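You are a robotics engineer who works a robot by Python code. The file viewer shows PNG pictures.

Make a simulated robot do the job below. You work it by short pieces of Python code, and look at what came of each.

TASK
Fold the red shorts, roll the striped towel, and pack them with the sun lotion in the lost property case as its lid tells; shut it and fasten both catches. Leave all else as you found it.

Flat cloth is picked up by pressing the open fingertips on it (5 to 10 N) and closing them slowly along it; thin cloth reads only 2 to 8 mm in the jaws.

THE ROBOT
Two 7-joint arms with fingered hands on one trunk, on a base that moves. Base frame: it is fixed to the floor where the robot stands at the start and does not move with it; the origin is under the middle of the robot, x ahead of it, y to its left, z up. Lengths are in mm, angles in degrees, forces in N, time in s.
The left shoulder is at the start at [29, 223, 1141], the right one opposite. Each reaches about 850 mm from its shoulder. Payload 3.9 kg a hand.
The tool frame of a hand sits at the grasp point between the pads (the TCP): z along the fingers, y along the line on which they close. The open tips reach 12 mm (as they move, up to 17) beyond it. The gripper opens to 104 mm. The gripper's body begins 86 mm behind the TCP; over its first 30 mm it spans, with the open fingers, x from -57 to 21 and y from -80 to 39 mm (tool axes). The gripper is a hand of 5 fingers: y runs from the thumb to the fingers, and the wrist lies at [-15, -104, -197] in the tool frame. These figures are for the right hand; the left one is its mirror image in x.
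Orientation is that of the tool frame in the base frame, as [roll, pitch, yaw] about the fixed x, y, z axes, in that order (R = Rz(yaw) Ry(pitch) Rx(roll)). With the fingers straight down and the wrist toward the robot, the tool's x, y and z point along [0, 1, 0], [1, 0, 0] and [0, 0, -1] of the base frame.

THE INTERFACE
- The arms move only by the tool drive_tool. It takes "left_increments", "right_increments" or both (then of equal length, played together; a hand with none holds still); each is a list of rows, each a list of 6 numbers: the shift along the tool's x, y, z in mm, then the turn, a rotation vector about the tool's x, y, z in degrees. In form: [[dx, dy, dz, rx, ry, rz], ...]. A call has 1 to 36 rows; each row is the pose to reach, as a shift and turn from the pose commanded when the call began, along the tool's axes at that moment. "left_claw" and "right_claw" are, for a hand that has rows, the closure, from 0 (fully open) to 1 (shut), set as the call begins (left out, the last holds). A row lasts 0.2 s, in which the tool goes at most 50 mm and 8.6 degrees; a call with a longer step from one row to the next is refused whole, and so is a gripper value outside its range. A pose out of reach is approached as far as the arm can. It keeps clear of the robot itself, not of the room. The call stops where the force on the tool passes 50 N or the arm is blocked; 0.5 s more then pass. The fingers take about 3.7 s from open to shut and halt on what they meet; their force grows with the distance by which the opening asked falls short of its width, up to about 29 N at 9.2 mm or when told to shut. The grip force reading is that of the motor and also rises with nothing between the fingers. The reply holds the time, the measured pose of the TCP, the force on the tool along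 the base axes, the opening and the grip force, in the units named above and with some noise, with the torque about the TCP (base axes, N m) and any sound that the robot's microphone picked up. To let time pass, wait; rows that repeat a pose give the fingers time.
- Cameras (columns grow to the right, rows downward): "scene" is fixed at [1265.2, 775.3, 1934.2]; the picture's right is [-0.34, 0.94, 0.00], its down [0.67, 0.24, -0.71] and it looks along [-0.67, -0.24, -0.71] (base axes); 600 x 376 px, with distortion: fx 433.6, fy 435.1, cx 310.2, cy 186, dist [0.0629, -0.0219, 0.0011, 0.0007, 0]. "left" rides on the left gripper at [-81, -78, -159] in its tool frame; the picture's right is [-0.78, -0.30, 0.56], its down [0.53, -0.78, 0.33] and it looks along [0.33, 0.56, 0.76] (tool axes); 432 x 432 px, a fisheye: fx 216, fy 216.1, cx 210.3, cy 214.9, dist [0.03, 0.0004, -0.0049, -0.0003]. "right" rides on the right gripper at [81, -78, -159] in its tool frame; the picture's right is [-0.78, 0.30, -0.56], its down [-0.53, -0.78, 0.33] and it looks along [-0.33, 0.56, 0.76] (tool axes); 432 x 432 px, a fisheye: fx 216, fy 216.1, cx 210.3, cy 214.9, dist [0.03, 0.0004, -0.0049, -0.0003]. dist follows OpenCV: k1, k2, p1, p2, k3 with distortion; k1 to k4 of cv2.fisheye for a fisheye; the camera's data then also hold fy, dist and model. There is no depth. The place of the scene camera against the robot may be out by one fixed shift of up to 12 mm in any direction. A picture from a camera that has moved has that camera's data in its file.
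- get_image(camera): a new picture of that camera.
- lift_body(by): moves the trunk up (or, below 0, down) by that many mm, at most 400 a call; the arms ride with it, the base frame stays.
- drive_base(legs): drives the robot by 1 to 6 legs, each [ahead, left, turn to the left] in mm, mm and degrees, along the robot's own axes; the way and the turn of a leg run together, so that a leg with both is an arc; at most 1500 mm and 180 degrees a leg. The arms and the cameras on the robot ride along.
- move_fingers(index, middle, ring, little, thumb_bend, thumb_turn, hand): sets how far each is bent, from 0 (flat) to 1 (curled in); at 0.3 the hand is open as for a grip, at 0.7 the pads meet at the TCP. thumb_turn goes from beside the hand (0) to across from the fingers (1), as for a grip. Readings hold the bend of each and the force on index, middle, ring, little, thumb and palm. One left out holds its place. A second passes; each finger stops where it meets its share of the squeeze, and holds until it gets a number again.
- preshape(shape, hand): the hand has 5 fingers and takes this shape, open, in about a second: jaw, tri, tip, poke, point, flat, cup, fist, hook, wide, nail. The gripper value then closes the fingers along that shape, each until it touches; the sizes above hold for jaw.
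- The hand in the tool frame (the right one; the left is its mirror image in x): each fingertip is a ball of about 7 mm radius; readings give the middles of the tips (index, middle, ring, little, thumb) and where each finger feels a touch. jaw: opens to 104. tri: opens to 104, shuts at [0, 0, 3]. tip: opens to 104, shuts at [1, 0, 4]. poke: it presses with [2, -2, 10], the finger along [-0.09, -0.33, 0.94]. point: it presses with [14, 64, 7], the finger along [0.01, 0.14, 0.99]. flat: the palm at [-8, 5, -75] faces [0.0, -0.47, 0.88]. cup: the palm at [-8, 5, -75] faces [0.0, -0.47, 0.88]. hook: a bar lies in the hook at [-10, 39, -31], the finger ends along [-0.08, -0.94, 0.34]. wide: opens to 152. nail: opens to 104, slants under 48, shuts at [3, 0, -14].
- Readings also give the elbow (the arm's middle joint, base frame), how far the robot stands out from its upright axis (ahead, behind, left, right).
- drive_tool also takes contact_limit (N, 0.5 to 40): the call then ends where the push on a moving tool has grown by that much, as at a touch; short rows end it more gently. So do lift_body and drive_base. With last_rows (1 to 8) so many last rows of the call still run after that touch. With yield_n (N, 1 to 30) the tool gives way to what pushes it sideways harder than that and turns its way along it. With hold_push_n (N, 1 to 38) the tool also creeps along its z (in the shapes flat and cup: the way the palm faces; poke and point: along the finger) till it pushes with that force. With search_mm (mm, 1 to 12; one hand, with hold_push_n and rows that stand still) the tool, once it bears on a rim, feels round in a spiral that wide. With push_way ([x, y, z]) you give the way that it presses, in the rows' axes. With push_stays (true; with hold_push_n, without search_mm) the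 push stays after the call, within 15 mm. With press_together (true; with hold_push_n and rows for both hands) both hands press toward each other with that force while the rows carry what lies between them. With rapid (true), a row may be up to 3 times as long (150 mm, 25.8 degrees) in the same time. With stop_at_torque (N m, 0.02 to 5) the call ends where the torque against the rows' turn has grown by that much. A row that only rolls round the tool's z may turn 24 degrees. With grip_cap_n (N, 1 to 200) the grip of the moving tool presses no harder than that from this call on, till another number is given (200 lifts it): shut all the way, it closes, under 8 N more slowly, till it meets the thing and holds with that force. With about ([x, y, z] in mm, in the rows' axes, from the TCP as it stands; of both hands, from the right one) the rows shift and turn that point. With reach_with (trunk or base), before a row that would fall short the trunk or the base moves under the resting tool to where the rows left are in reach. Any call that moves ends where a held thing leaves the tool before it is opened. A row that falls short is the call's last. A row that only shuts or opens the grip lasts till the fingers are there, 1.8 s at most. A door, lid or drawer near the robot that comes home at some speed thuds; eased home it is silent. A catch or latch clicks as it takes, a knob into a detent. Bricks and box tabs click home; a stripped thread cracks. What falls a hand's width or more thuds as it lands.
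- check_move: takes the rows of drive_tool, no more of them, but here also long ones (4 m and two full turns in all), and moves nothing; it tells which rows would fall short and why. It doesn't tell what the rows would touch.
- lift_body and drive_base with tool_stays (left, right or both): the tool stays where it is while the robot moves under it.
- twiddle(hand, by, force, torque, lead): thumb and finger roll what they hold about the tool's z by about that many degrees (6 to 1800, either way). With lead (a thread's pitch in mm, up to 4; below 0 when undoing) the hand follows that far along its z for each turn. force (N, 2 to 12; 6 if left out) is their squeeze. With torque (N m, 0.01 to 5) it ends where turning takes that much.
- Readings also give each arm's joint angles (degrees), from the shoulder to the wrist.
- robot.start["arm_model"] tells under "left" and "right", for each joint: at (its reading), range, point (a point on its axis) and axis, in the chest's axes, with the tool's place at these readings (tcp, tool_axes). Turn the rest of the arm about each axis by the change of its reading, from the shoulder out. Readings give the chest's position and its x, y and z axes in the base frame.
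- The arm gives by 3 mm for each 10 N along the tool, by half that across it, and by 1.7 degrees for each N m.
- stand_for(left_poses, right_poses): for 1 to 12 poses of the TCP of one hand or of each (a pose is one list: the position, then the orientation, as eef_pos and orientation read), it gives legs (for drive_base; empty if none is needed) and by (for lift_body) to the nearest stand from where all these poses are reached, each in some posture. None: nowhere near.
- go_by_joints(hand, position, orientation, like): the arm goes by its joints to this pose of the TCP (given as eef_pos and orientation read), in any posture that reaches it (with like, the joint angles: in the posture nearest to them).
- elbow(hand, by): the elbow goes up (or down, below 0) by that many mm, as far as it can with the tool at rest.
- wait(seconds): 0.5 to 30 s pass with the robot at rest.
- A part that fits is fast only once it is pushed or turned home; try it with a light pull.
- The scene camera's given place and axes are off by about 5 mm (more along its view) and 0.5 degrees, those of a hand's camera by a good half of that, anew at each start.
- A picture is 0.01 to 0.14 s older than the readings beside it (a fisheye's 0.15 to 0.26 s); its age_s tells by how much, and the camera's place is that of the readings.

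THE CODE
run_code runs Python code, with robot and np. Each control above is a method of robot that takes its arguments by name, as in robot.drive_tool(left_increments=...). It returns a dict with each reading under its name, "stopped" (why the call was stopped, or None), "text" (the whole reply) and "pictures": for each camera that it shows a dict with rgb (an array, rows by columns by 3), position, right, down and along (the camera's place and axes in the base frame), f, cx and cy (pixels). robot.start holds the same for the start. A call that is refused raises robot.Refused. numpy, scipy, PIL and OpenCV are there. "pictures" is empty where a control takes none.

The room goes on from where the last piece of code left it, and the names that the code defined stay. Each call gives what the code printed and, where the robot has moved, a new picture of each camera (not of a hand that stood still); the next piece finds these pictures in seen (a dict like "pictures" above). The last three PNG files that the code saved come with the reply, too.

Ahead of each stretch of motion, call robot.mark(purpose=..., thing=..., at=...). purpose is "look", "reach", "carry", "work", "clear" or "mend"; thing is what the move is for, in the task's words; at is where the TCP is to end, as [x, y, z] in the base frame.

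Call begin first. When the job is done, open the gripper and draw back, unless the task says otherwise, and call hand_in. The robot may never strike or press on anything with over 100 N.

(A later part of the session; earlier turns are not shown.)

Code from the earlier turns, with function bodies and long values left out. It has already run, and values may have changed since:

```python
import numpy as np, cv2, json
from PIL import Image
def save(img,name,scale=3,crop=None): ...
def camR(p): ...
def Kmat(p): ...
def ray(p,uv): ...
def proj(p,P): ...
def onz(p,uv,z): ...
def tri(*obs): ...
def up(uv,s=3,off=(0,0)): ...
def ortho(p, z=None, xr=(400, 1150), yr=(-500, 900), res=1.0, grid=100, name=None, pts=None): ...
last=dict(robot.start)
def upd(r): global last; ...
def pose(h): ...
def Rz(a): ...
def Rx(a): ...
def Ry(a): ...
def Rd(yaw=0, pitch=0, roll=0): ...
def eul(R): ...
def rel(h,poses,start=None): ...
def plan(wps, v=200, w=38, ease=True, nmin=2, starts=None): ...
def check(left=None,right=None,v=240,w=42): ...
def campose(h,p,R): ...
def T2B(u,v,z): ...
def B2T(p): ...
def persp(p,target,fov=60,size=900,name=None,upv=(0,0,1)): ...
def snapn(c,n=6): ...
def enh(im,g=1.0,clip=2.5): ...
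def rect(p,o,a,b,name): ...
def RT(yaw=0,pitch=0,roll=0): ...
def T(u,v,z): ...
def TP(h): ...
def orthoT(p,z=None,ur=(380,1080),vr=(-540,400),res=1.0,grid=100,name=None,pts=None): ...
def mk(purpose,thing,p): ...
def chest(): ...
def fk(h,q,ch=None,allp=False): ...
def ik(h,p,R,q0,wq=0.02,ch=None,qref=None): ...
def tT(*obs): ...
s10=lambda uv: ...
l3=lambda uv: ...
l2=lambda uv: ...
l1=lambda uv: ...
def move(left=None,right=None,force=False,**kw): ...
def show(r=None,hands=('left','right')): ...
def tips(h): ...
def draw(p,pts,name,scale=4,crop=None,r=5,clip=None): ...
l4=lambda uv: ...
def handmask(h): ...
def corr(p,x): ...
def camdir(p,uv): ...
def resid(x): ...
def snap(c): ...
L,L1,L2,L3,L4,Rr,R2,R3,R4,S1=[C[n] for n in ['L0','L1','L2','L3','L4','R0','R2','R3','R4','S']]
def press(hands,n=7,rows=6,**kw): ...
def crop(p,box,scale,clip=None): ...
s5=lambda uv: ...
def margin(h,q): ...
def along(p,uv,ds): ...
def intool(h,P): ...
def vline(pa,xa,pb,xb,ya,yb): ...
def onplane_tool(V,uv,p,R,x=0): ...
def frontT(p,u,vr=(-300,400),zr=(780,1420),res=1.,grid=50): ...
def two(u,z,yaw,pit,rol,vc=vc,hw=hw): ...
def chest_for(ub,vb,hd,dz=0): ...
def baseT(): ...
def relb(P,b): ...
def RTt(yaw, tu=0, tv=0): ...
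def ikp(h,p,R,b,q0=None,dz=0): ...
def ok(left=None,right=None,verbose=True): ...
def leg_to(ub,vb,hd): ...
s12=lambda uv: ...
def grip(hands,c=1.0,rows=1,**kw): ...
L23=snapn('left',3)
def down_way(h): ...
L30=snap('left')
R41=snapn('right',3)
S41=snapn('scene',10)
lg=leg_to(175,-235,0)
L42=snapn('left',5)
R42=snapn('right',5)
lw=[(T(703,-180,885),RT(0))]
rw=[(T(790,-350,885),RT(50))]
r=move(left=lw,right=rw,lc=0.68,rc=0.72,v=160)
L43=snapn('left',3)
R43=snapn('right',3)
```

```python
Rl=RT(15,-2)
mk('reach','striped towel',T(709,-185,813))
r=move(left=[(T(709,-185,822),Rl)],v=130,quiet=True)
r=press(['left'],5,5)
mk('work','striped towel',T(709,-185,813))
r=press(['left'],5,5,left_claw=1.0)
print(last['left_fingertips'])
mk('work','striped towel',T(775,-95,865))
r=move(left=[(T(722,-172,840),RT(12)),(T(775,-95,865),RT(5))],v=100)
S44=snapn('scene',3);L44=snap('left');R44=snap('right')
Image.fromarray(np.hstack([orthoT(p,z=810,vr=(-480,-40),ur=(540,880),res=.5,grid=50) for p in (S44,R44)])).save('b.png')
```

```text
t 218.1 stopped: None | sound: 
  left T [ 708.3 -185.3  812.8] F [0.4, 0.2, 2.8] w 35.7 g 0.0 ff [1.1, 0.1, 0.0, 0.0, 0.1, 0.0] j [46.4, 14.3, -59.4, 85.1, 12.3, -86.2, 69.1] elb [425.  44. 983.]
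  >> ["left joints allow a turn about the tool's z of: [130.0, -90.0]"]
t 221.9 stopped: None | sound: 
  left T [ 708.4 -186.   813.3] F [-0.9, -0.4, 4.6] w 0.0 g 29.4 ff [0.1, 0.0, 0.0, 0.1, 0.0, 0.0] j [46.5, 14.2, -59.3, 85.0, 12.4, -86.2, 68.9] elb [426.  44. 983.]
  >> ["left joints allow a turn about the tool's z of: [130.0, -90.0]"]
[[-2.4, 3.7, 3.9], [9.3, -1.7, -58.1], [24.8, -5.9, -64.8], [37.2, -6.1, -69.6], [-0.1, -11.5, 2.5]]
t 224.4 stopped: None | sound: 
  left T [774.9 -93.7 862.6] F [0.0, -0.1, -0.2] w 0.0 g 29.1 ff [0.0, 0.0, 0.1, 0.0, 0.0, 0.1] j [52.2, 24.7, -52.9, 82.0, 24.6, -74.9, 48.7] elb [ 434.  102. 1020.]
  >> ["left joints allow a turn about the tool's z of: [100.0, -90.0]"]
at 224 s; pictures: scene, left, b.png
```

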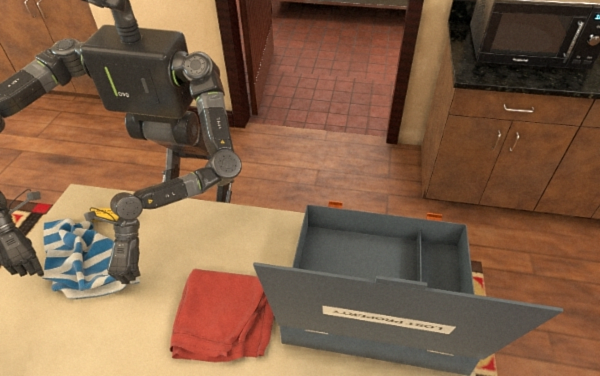

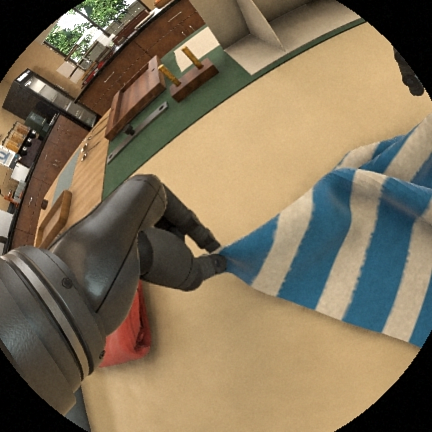

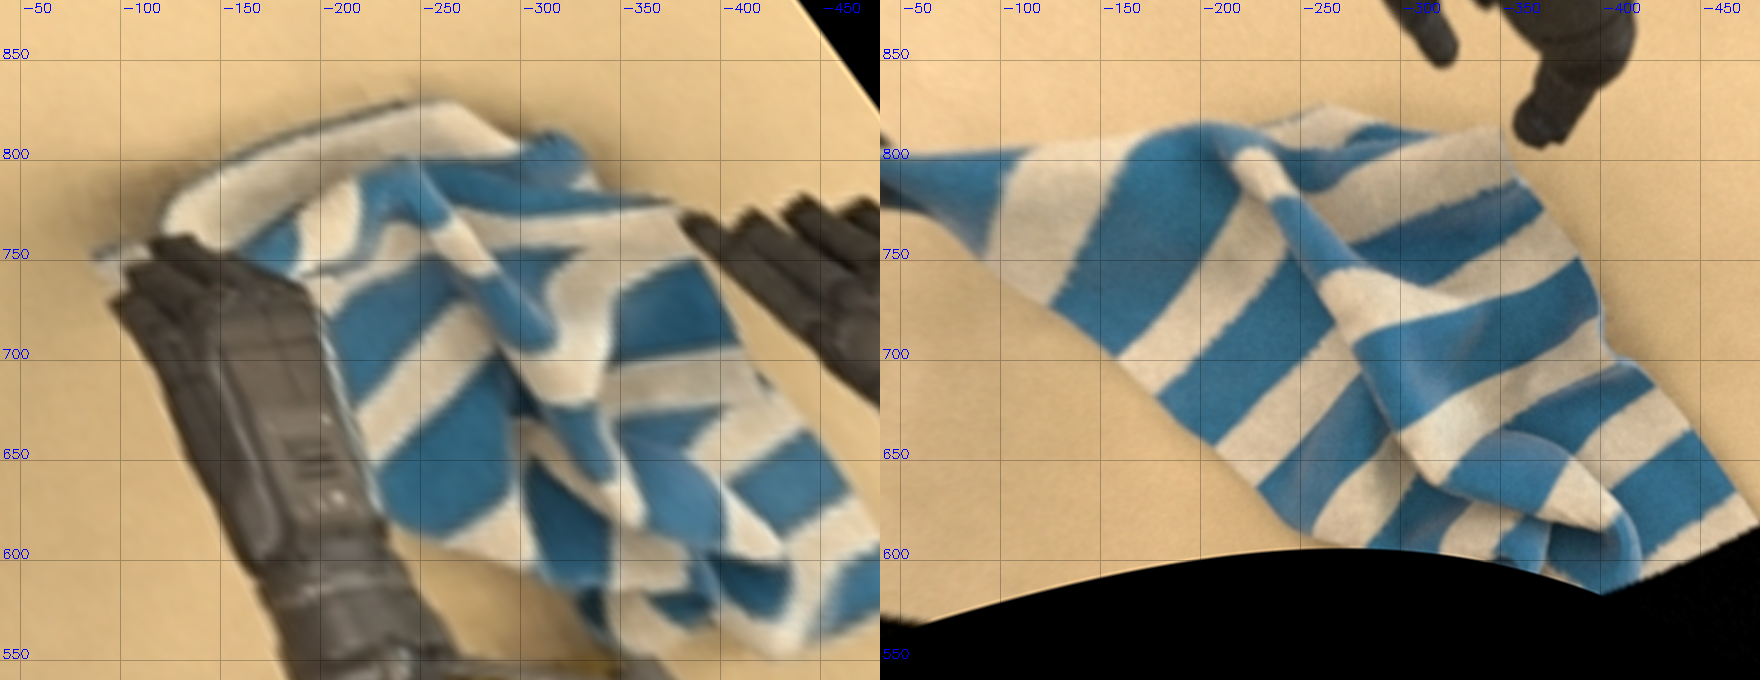

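```python
S=snapn('scene',8); Lp=snapn('left',6); Rp=snapn('right',6)
show()
o=orthoT(S,803,(380,1080),(-560,420),1.0,100)
Image.fromarray(o).save('a.png')
save(Lp['rgb'],'b.png',2.4); save(Rp['rgb'],'c.png',2.4)
```

```text
t 224.4 stopped: None | sound: 
  left T [774.9 -93.7 862.6] F [0.0, -0.1, -0.2] w 0.0 g 29.1 ff [0.0, 0.0, 0.1, 0.0, 0.0, 0.1] j [52.2, 24.7, -52.9, 82.0, 24.6, -74.9, 48.7] elb [ 434.  102. 1020.]
  right T [ 790.9 -348.   884.9] F [0.1, -0.3, 0.4] w 28.8 g 0.0 ff [0.1, 0.0, 0.1, 0.0, 0.0, 0.0] j [83.2, 26.8, -98.4, 63.1, 101.1, -40.3, -20.0] elb [ 485. -597. 1157.]
  >> ["left joints allow a turn about the tool's z of: [100.0, -90.0]"]
at 224 s; pictures: a.png, b.png, c.png
```

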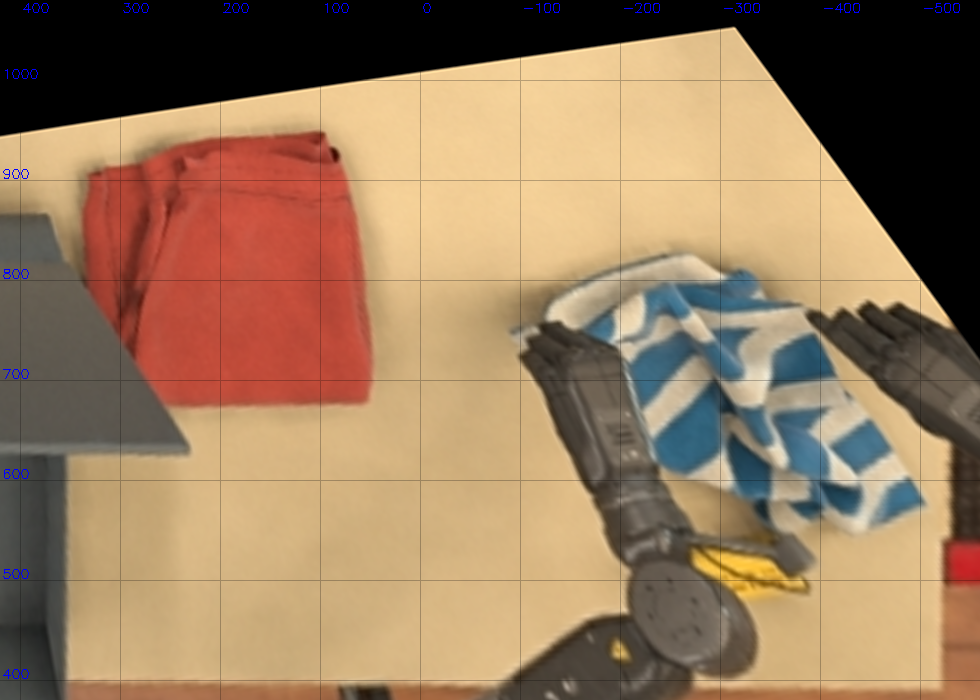

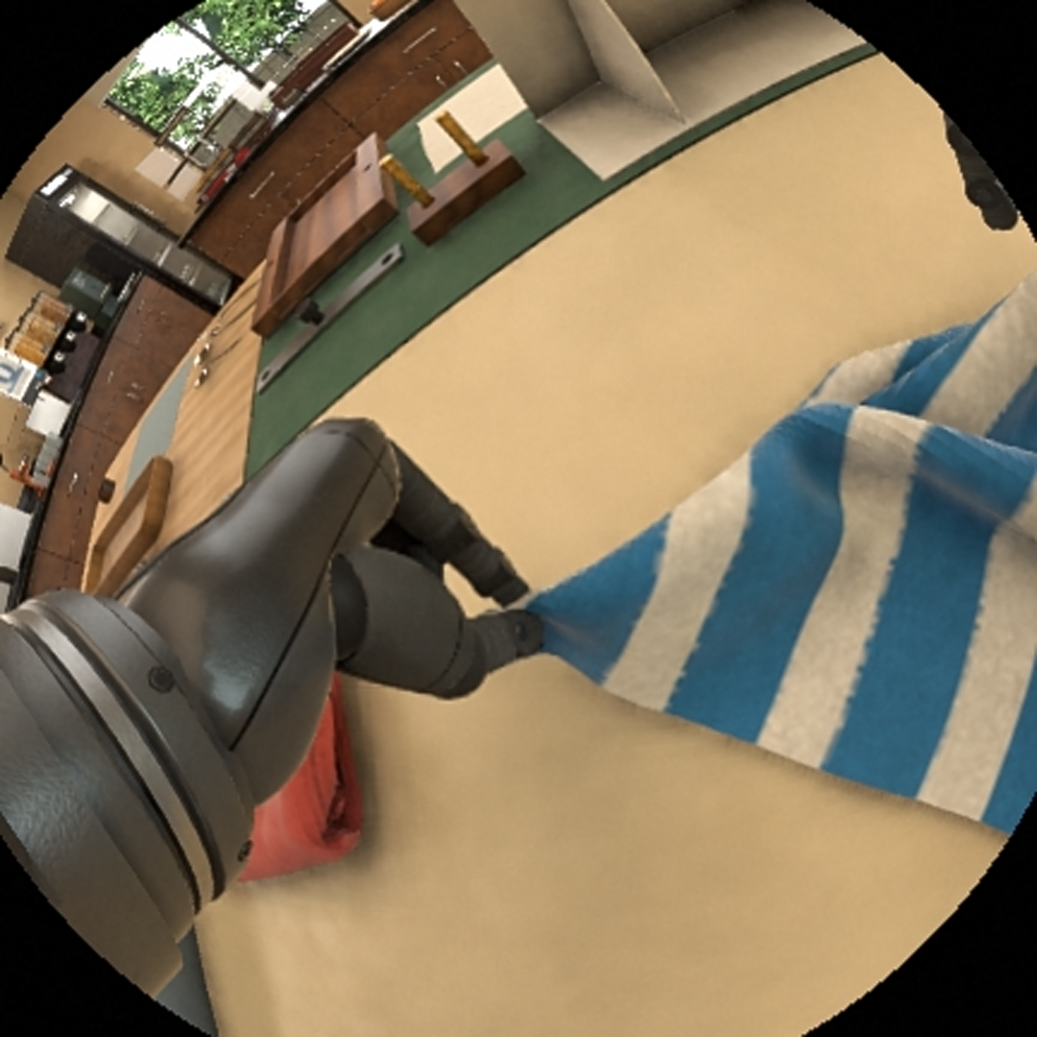

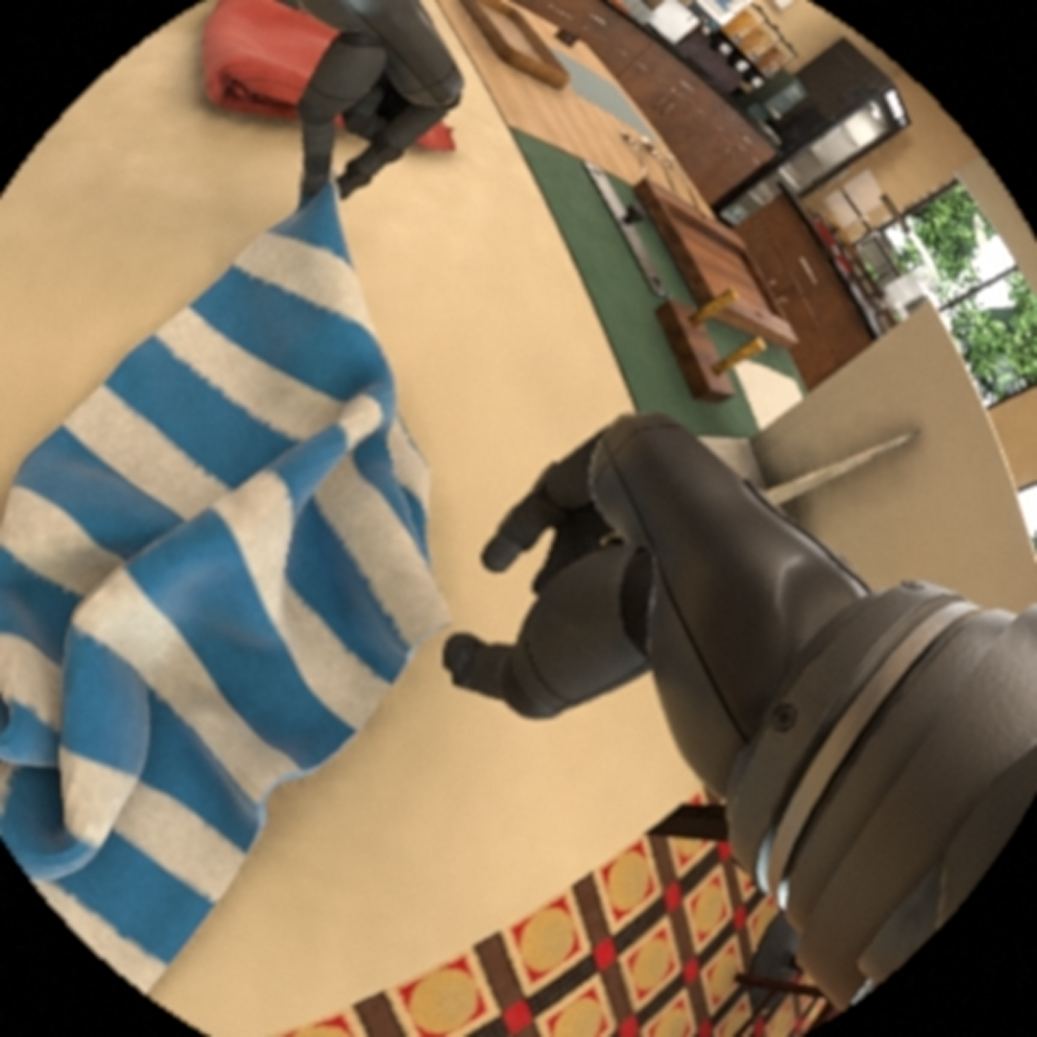

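```python
S=snapn('scene',16)
q=persp(S,T(720,-300,810),22,1000); Image.fromarray(enh(q['rgb'],clip=2.0)).save('a.png')
o=orthoT(Rp,815,(520,900),(-560,-60),0.5,50); Image.fromarray(o).save('b.png')
o=orthoT(Lp,815,(520,900),(-560,-60),0.5,50); Image.fromarray(o).save('c.png')
```

```text
at 224 s; pictures: a.png, b.png, c.png
```

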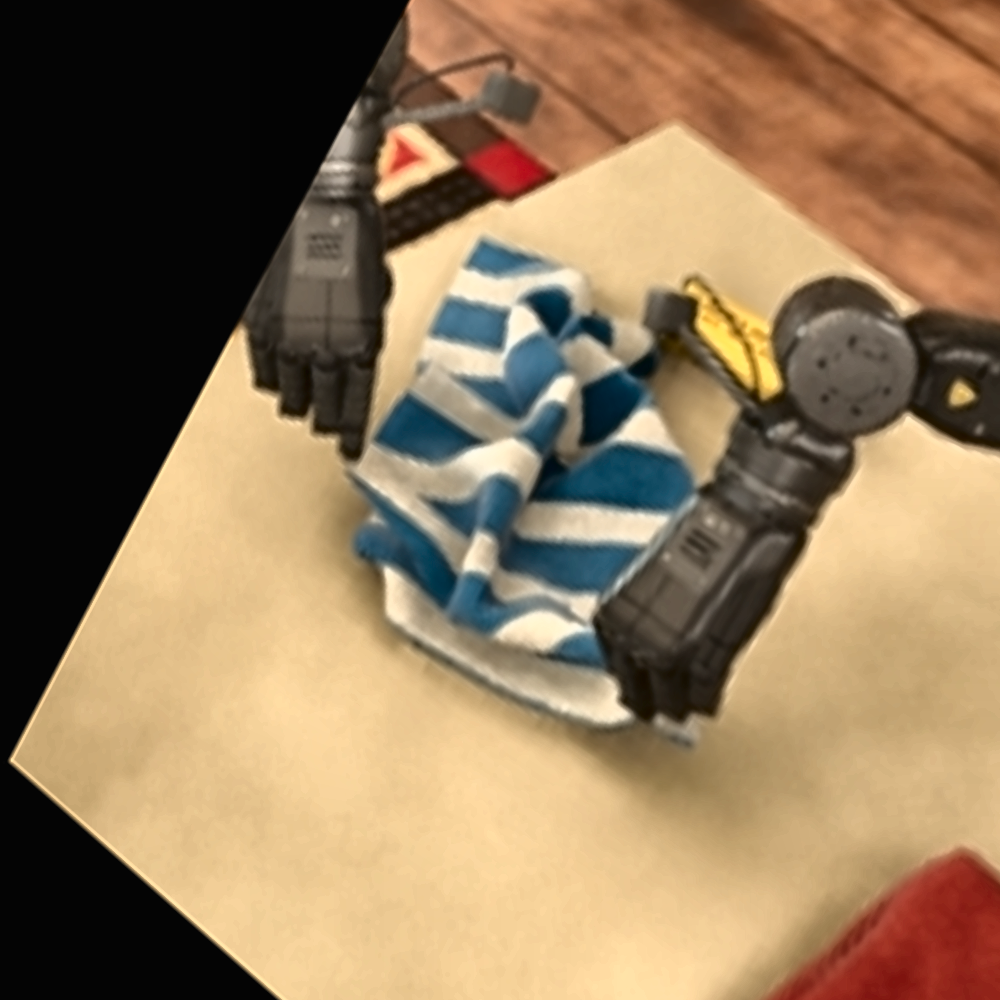

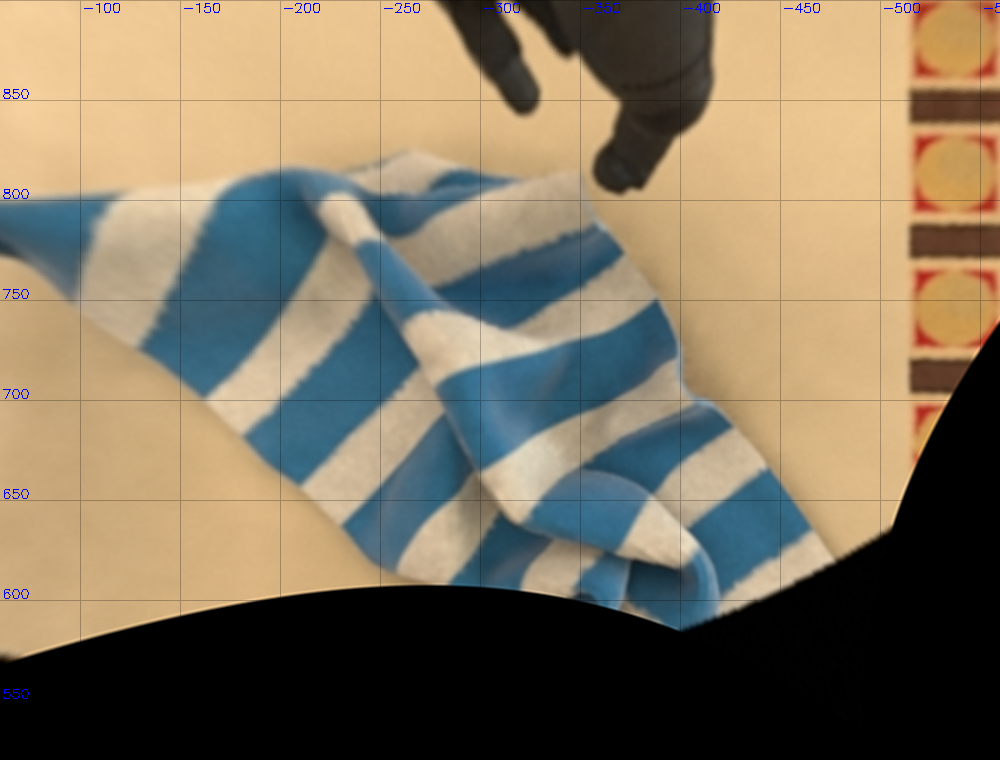

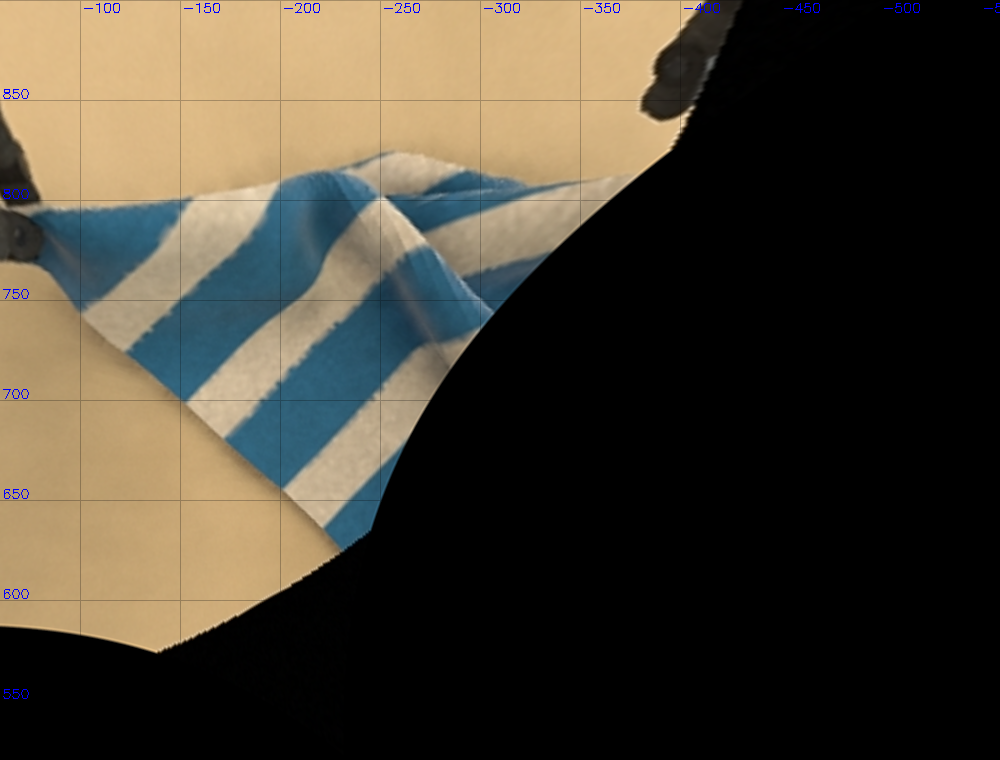

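```python
tgt=T(740,-205,1070)
mk('work','striped towel',tgt)
r=move(left=[(T(765,-130,970),RT(-5)),(tgt,RT(-18))],v=200)
S=snapn('scene',8); Lp=snapn('left',4); Rp=snapn('right',4)
q=persp(S,T(740,-280,900),28,1000); Image.fromarray(enh(q['rgb'],clip=2.0)).save('a.png')
save(Lp['rgb'],'b.png',2.4); save(Rp['rgb'],'c.png',2.4)
```

```text
t 227.2 stopped: None | sound: 
  left T [ 740.2 -203.8 1070. ] F [0.0, 0.0, -0.7] w 0.0 g 29.5 ff [0.0, 0.1, 0.1, 0.1, 0.0, 0.0] j [72.6, 16.7, -49.8, 89.0, 44.7, -92.5, 34.2] elb [ 496.   59. 1113.]
  >> ["left joints allow a turn about the tool's z of: [100.0, -110.0]"]
at 230 s; pictures: scene, left, a.png, b.png, c.png
```

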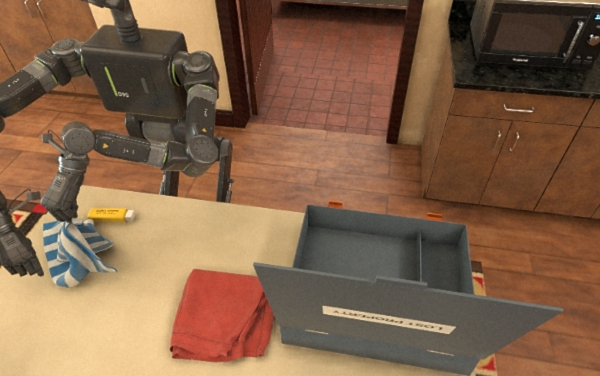

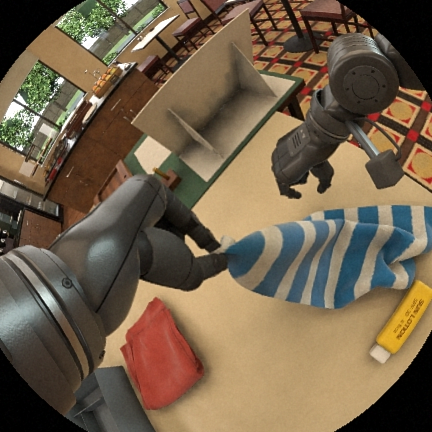

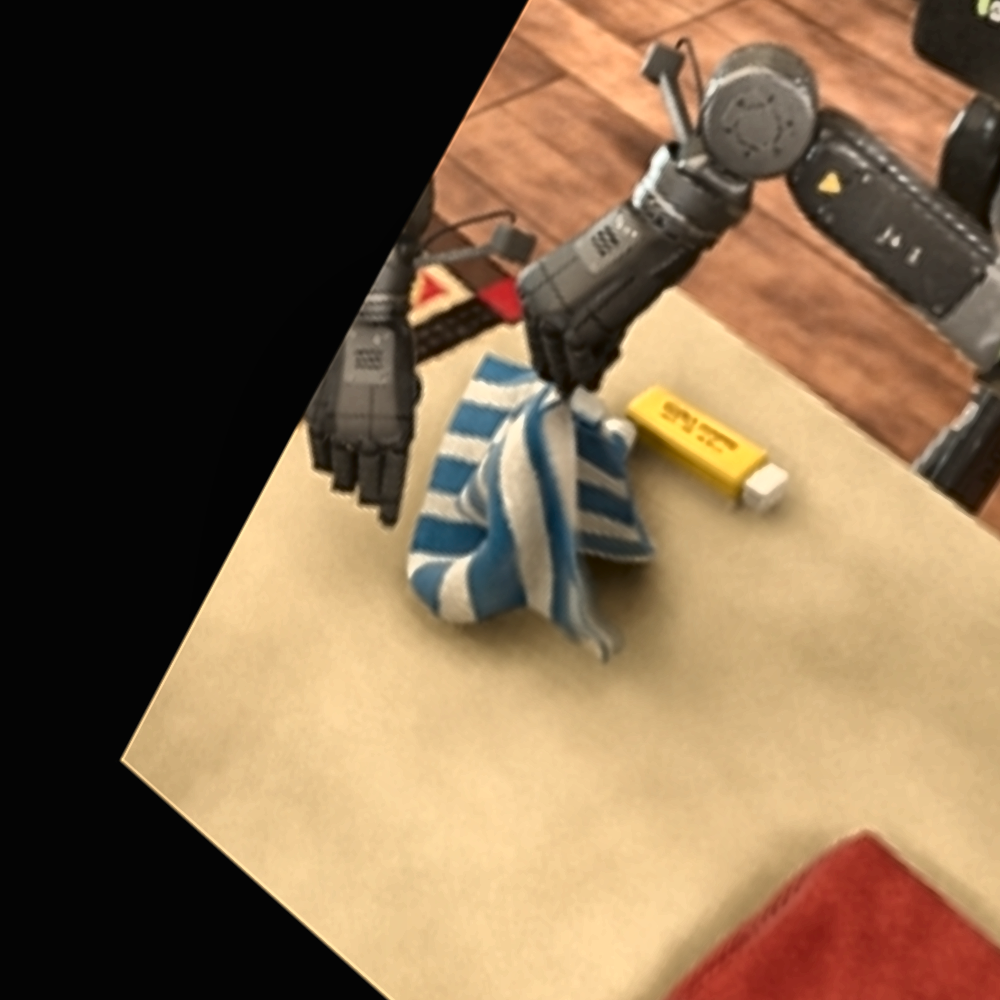

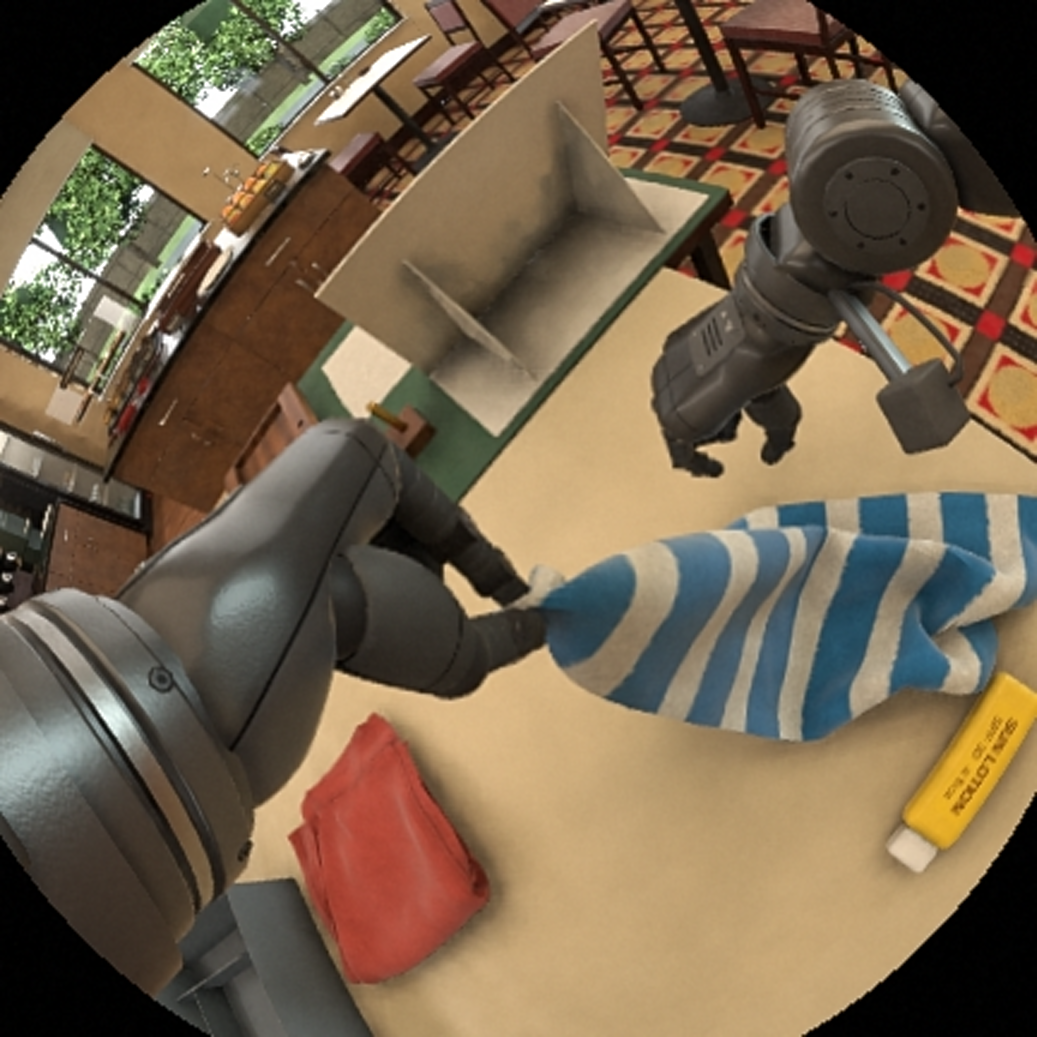

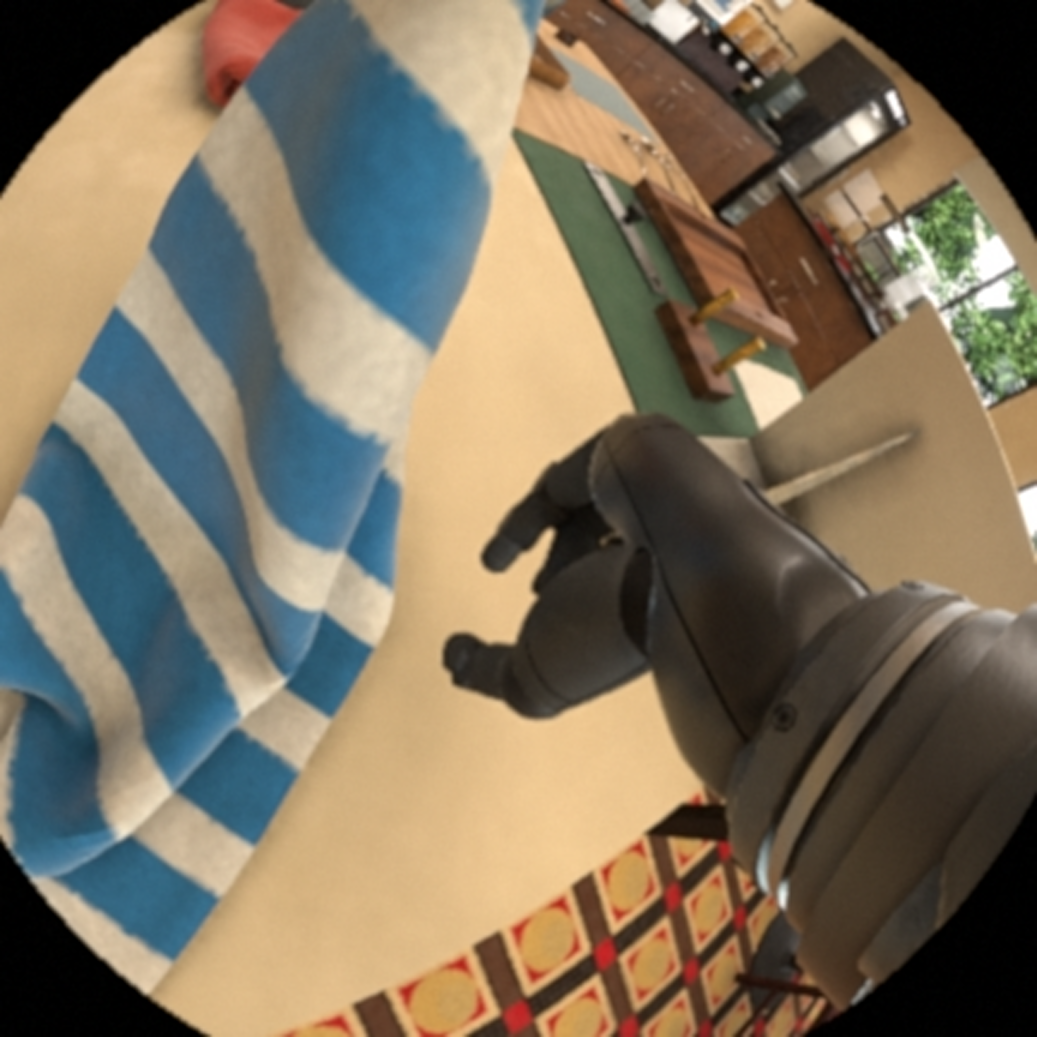

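```python
S=snapn('scene',20)
q=persp(S,T(770,-220,850),11,1000); Image.fromarray(enh(q['rgb'],clip=2.0)).save('a.png')
Lp=snapn('left',8)
Image.fromarray(crop(Lp,(190,210,270,290),12)).save('b.png')
q0=persp(S,T(740,-280,900),28,1000)
print(tT((q0,(605,657)),(Lp,up((543,568),2.4))))
print(B2T(onz(q0,(605,657),803)), B2T(onz(Lp,up((543,568),2.4),803)))
```

```text
(array([ 805.6, -154. ,  912.6]), [49.6, 49.6])
[ 719.63405565 -178.15604018  803.        ] [ 908.06673052 -170.55769016  803.        ]
at 230 s; pictures: a.png, b.png
```

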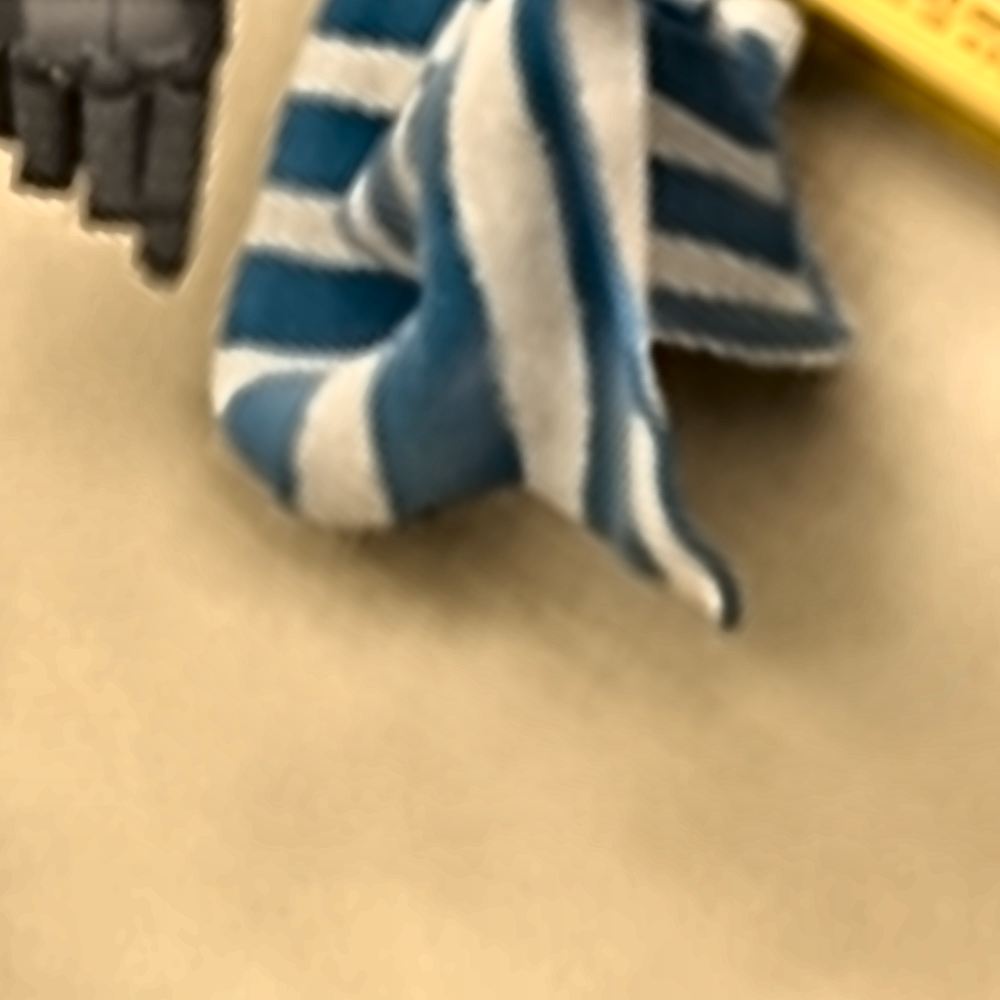

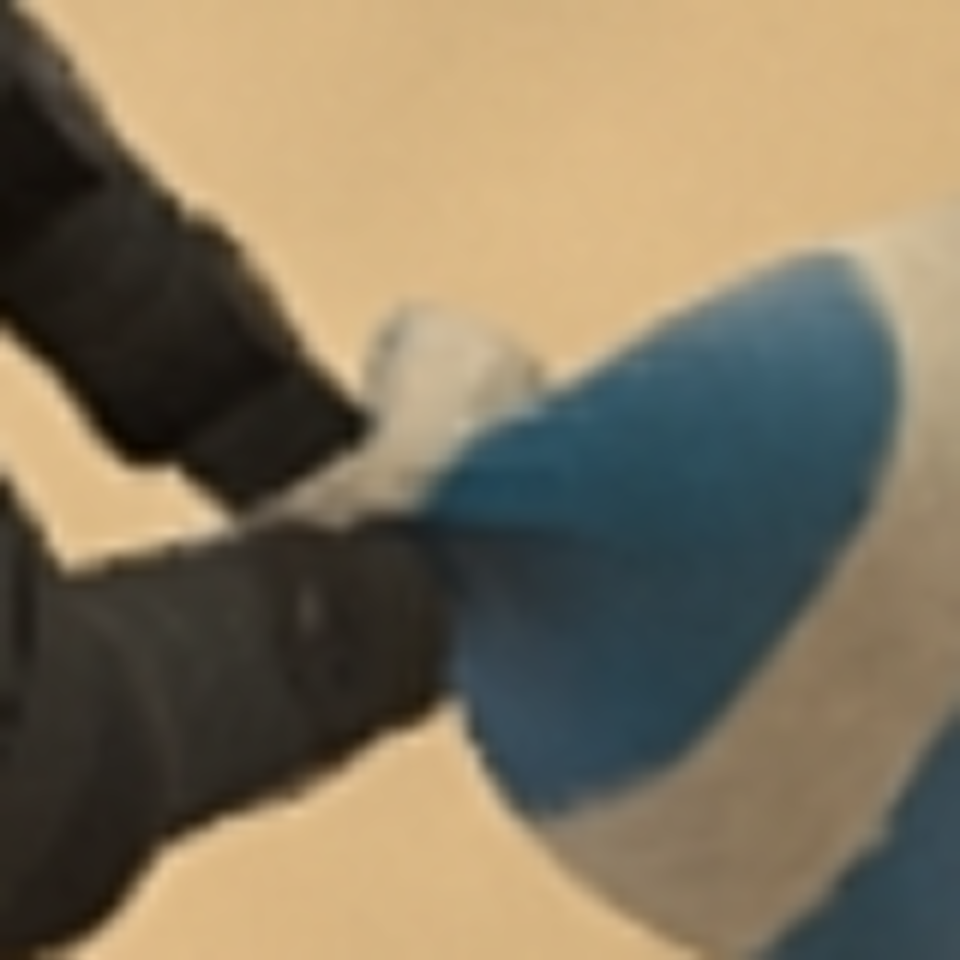

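```python
for h in ('left','right'): print(h,[j['range'] for j in robot.start['arm_model'][h]['joints']] if 'joints' in robot.start['arm_model'][h] else robot.start['arm_model'][h].keys())
Lw=[(T(700,-190,1050),RT(-22)),(T(630,-155,1003),RT(-30)),(T(552,-110,965),RT(-38))]
Rw=[(T(795,-335,890),RT(55)),(T(785,-290,895),RT(65)),(T(760,-225,890),RT(75))]
ok(left=Lw,right=Rw)
ok(left=Lw,right=Rw[:2]+[(T(720,-185,815),RT(75))])
```

```text
left dict_keys(['at', 'range', 'point', 'axis', 'slides', 'tcp', 'tool_axes'])
right dict_keys(['at', 'range', 'point', 'axis', 'slides', 'tcp', 'tool_axes'])
5 rows: every row is in reach
7 rows: every row is in reach
at 230 s; pictures: scene
```

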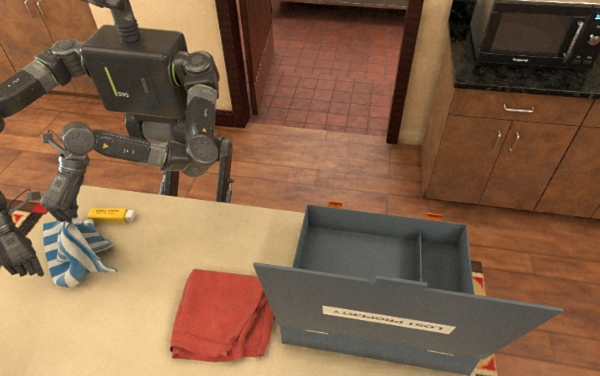

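```python
print(robot.start['arm_model']['left']['range'],robot.start['arm_model']['right']['range'])
Rw=[(T(797,-340,892),RT(55)),(T(795,-305,900),RT(65)),(T(775,-240,900),RT(75))]
mk('reach','striped towel',Rw[-1][0])
r=move(left=Lw,right=Rw,v=140,rc=0.62)
S=snapn('scene',12); Lp=snapn('left',4); Rp=snapn('right',4)
q=persp(S,T(700,-250,850),24,1000); Image.fromarray(enh(q['rgb'],clip=2.0)).save('a.png')
save(Lp['rgb'],'b.png',2.4); save(Rp['rgb'],'c.png',2.4)
```

```text
[[-66.0, 170.0], [-23.0, 147.0], [-147.0, 147.0], [2.0, 144.0], [-164.0, 164.0], [-115.0, 115.0], [-172.0, 172.0]] [[-66.0, 170.0], [-23.0, 147.0], [-147.0, 147.0], [2.0, 144.0], [-164.0, 164.0], [-115.0, 115.0], [-172.0, 172.0]]
t 233.1 stopped: None | sound: 
  left T [ 551.6 -110.1  965.4] F [0.1, -0.2, -0.3] w 0.0 g 28.8 ff [0.0, 0.1, 0.0, 0.0, 0.0, 0.0] j [44.4, 48.8, -44.2, 132.7, 54.3, -81.3, 27.8] elb [ 356.  217. 1047.]
  right T [ 774.8 -239.7  899.3] F [0.2, -0.1, -0.4] w 39.3 g 0.0 ff [0.0, 0.1, 0.0, 0.0, 0.0, 0.0] j [80.8, 10.2, -89.6, 46.2, 111.0, -54.9, -49.7] elb [ 508. -505. 1144.]
  >> ["left joints allow a turn about the tool's z of: [210.0, -120.0]", "right joints allow a turn about the tool's z of: [140.0, -10.0]"]
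at 233 s; pictures: scene, right, left, a.png, b.png, c.png
```

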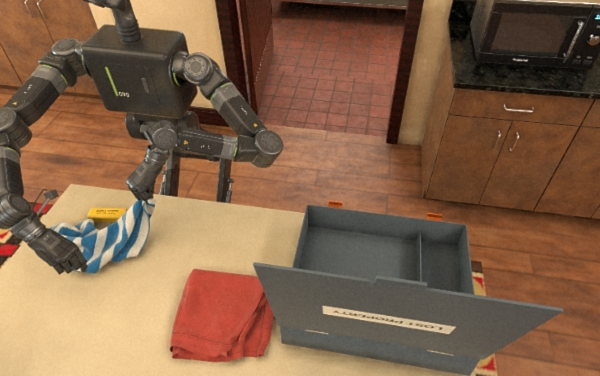

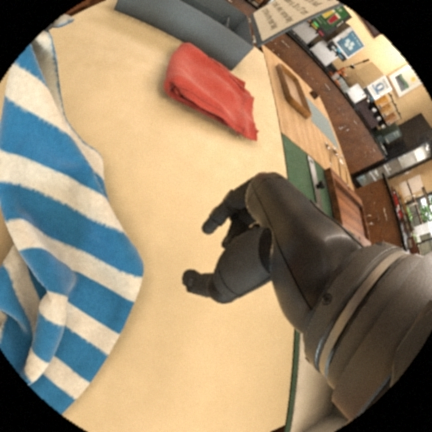

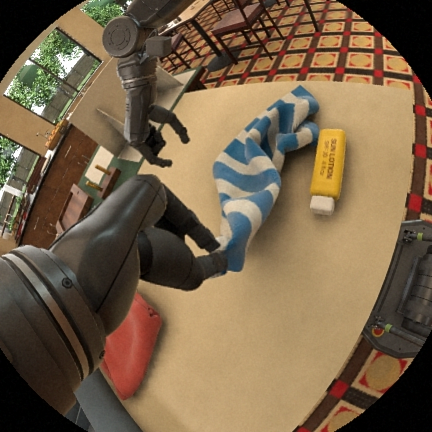

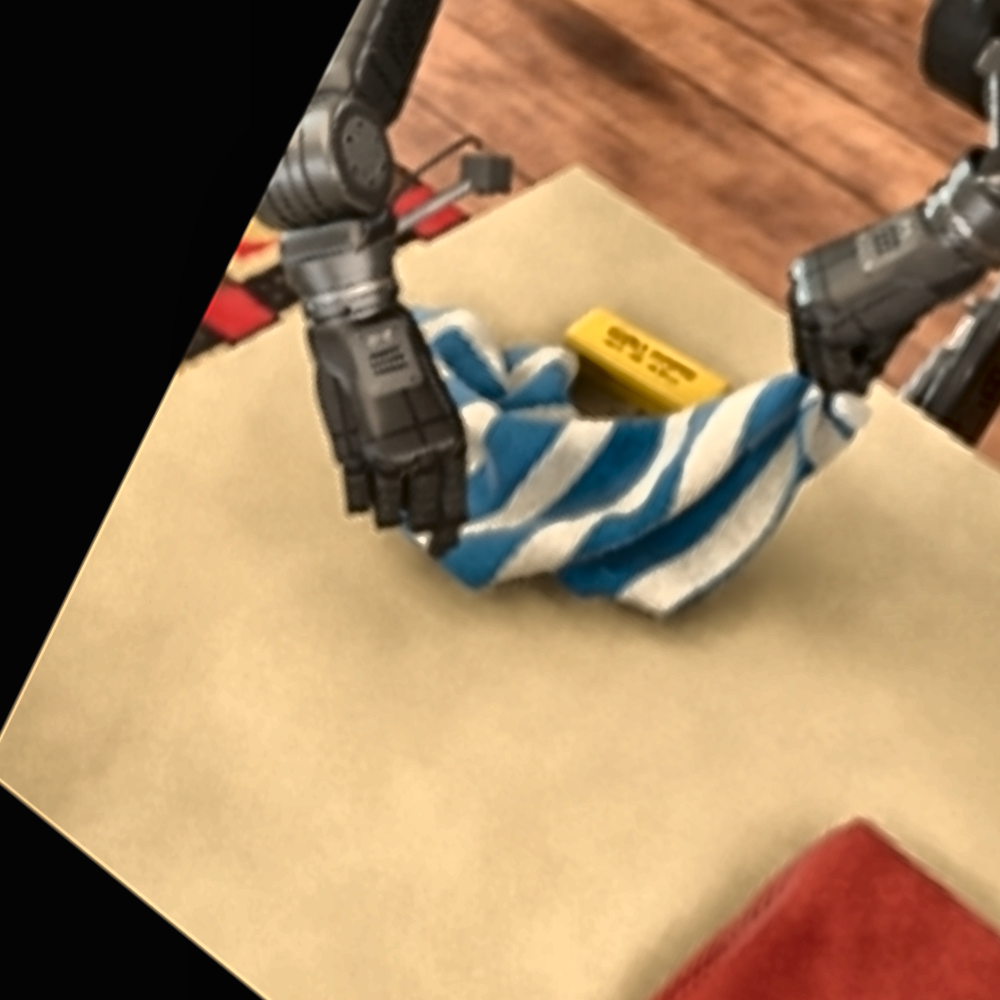

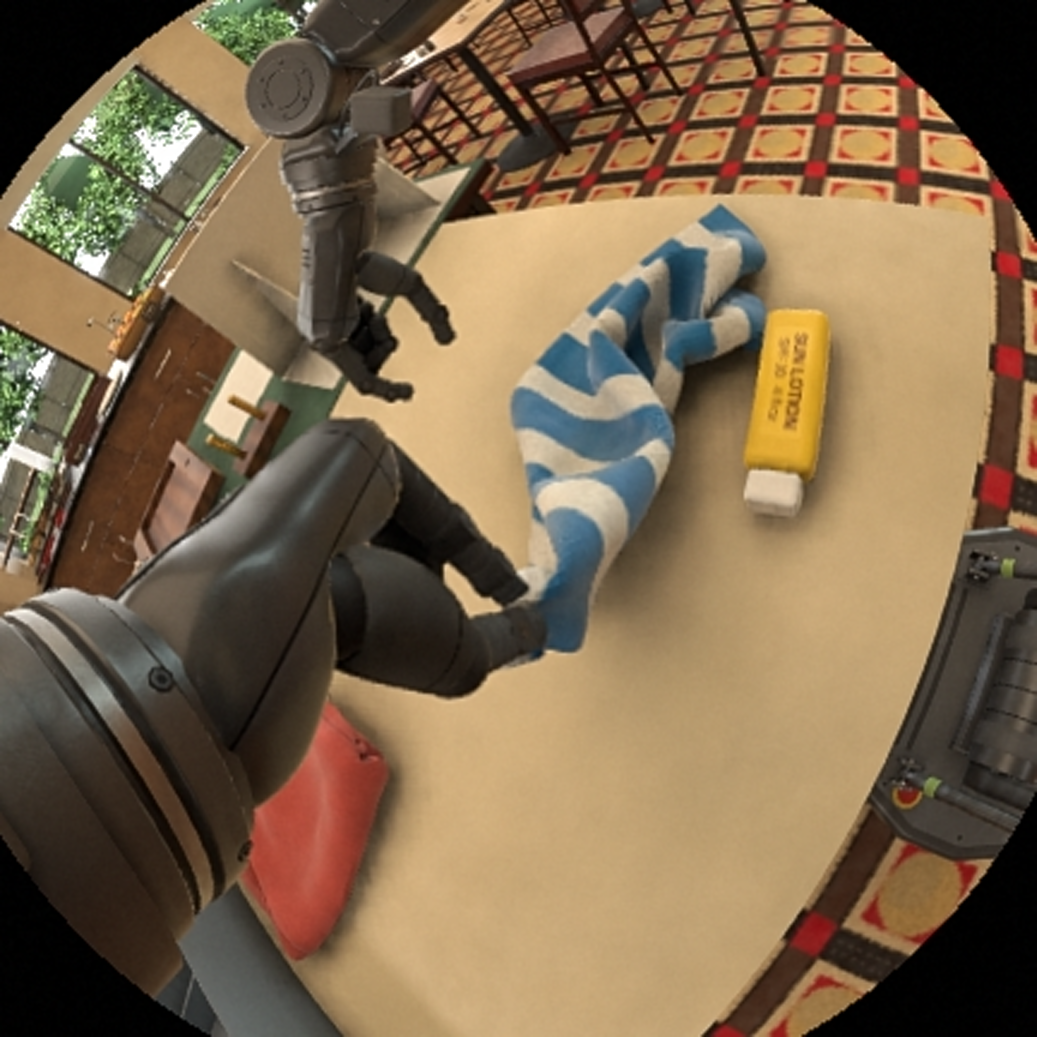

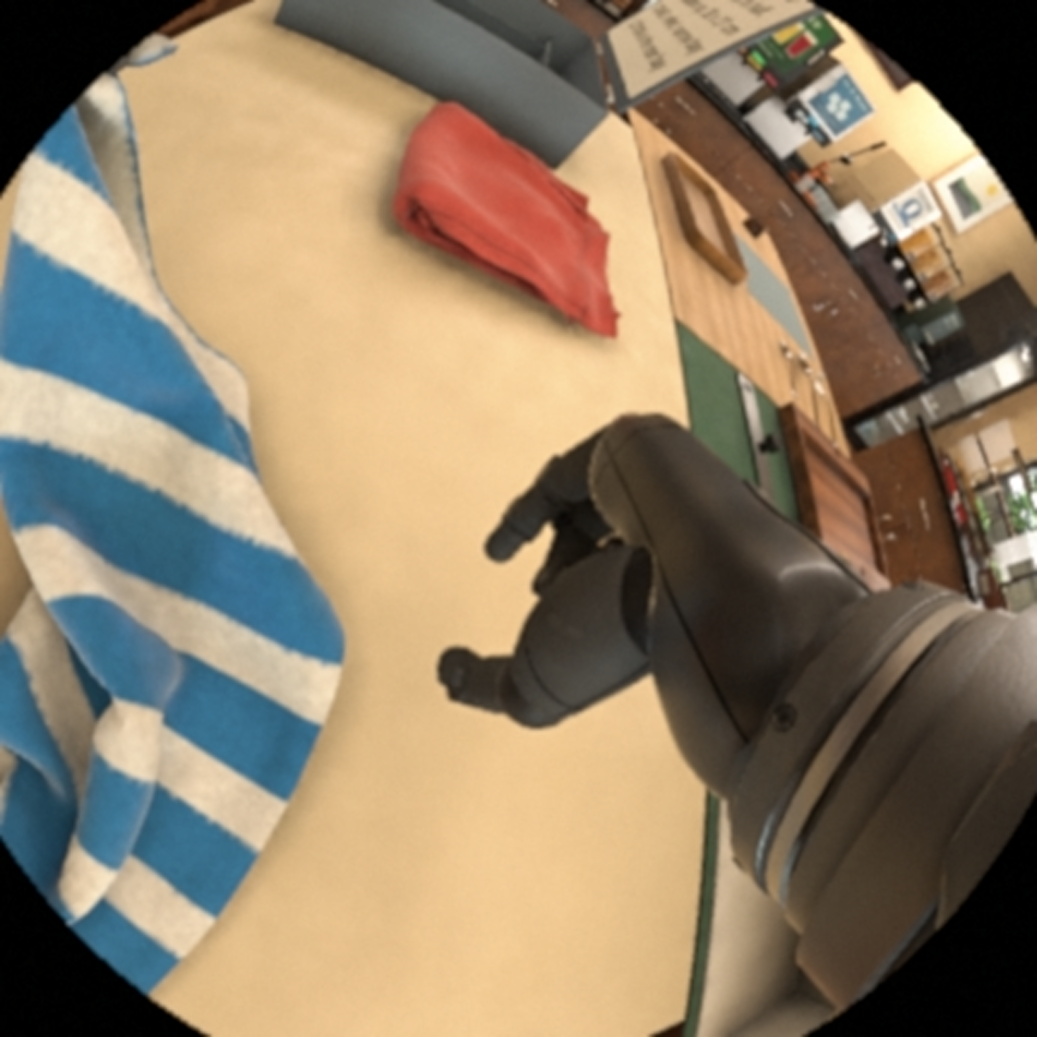

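```python
S=snapn('scene',20); Rp=snapn('right',10)
q0=persp(S,T(700,-250,850),24,1000)
print('C2',tT((q0,(666,615)),(Rp,up((245,378),2.4))))
print(B2T(onz(q0,(666,615),805)), B2T(onz(Rp,up((245,378),2.4),805)))
print('w1/b1',tT((q0,(617,598)),(Rp,up((248,430),2.4))))
print('b2 tip',tT((q0,(478,588)),(Rp,up((343,640),2.4))))
q=persp(S,T(670,-190,850),11,1000); Image.fromarray(enh(q['rgb'],clip=2.0)).save('a.png')
q2=persp(Rp,T(670,-170,840),50,1000); Image.fromarray(enh(q2['rgb'],clip=2.0)).save('b.png')
```

```text
C2 (array([ 660.5, -131.3,  813.2]), [1.8, 1.8])
[ 657.31301521 -136.59049575  805.        ] [ 658.19464324 -124.84416403  805.        ]
w1/b1 (array([ 673.9, -161.5,  813.5]), [2.6, 2.6])
b2 tip (array([ 741.2, -241.3,  803.8]), [11.9, 11.9])
at 233 s; pictures: a.png, b.png
```

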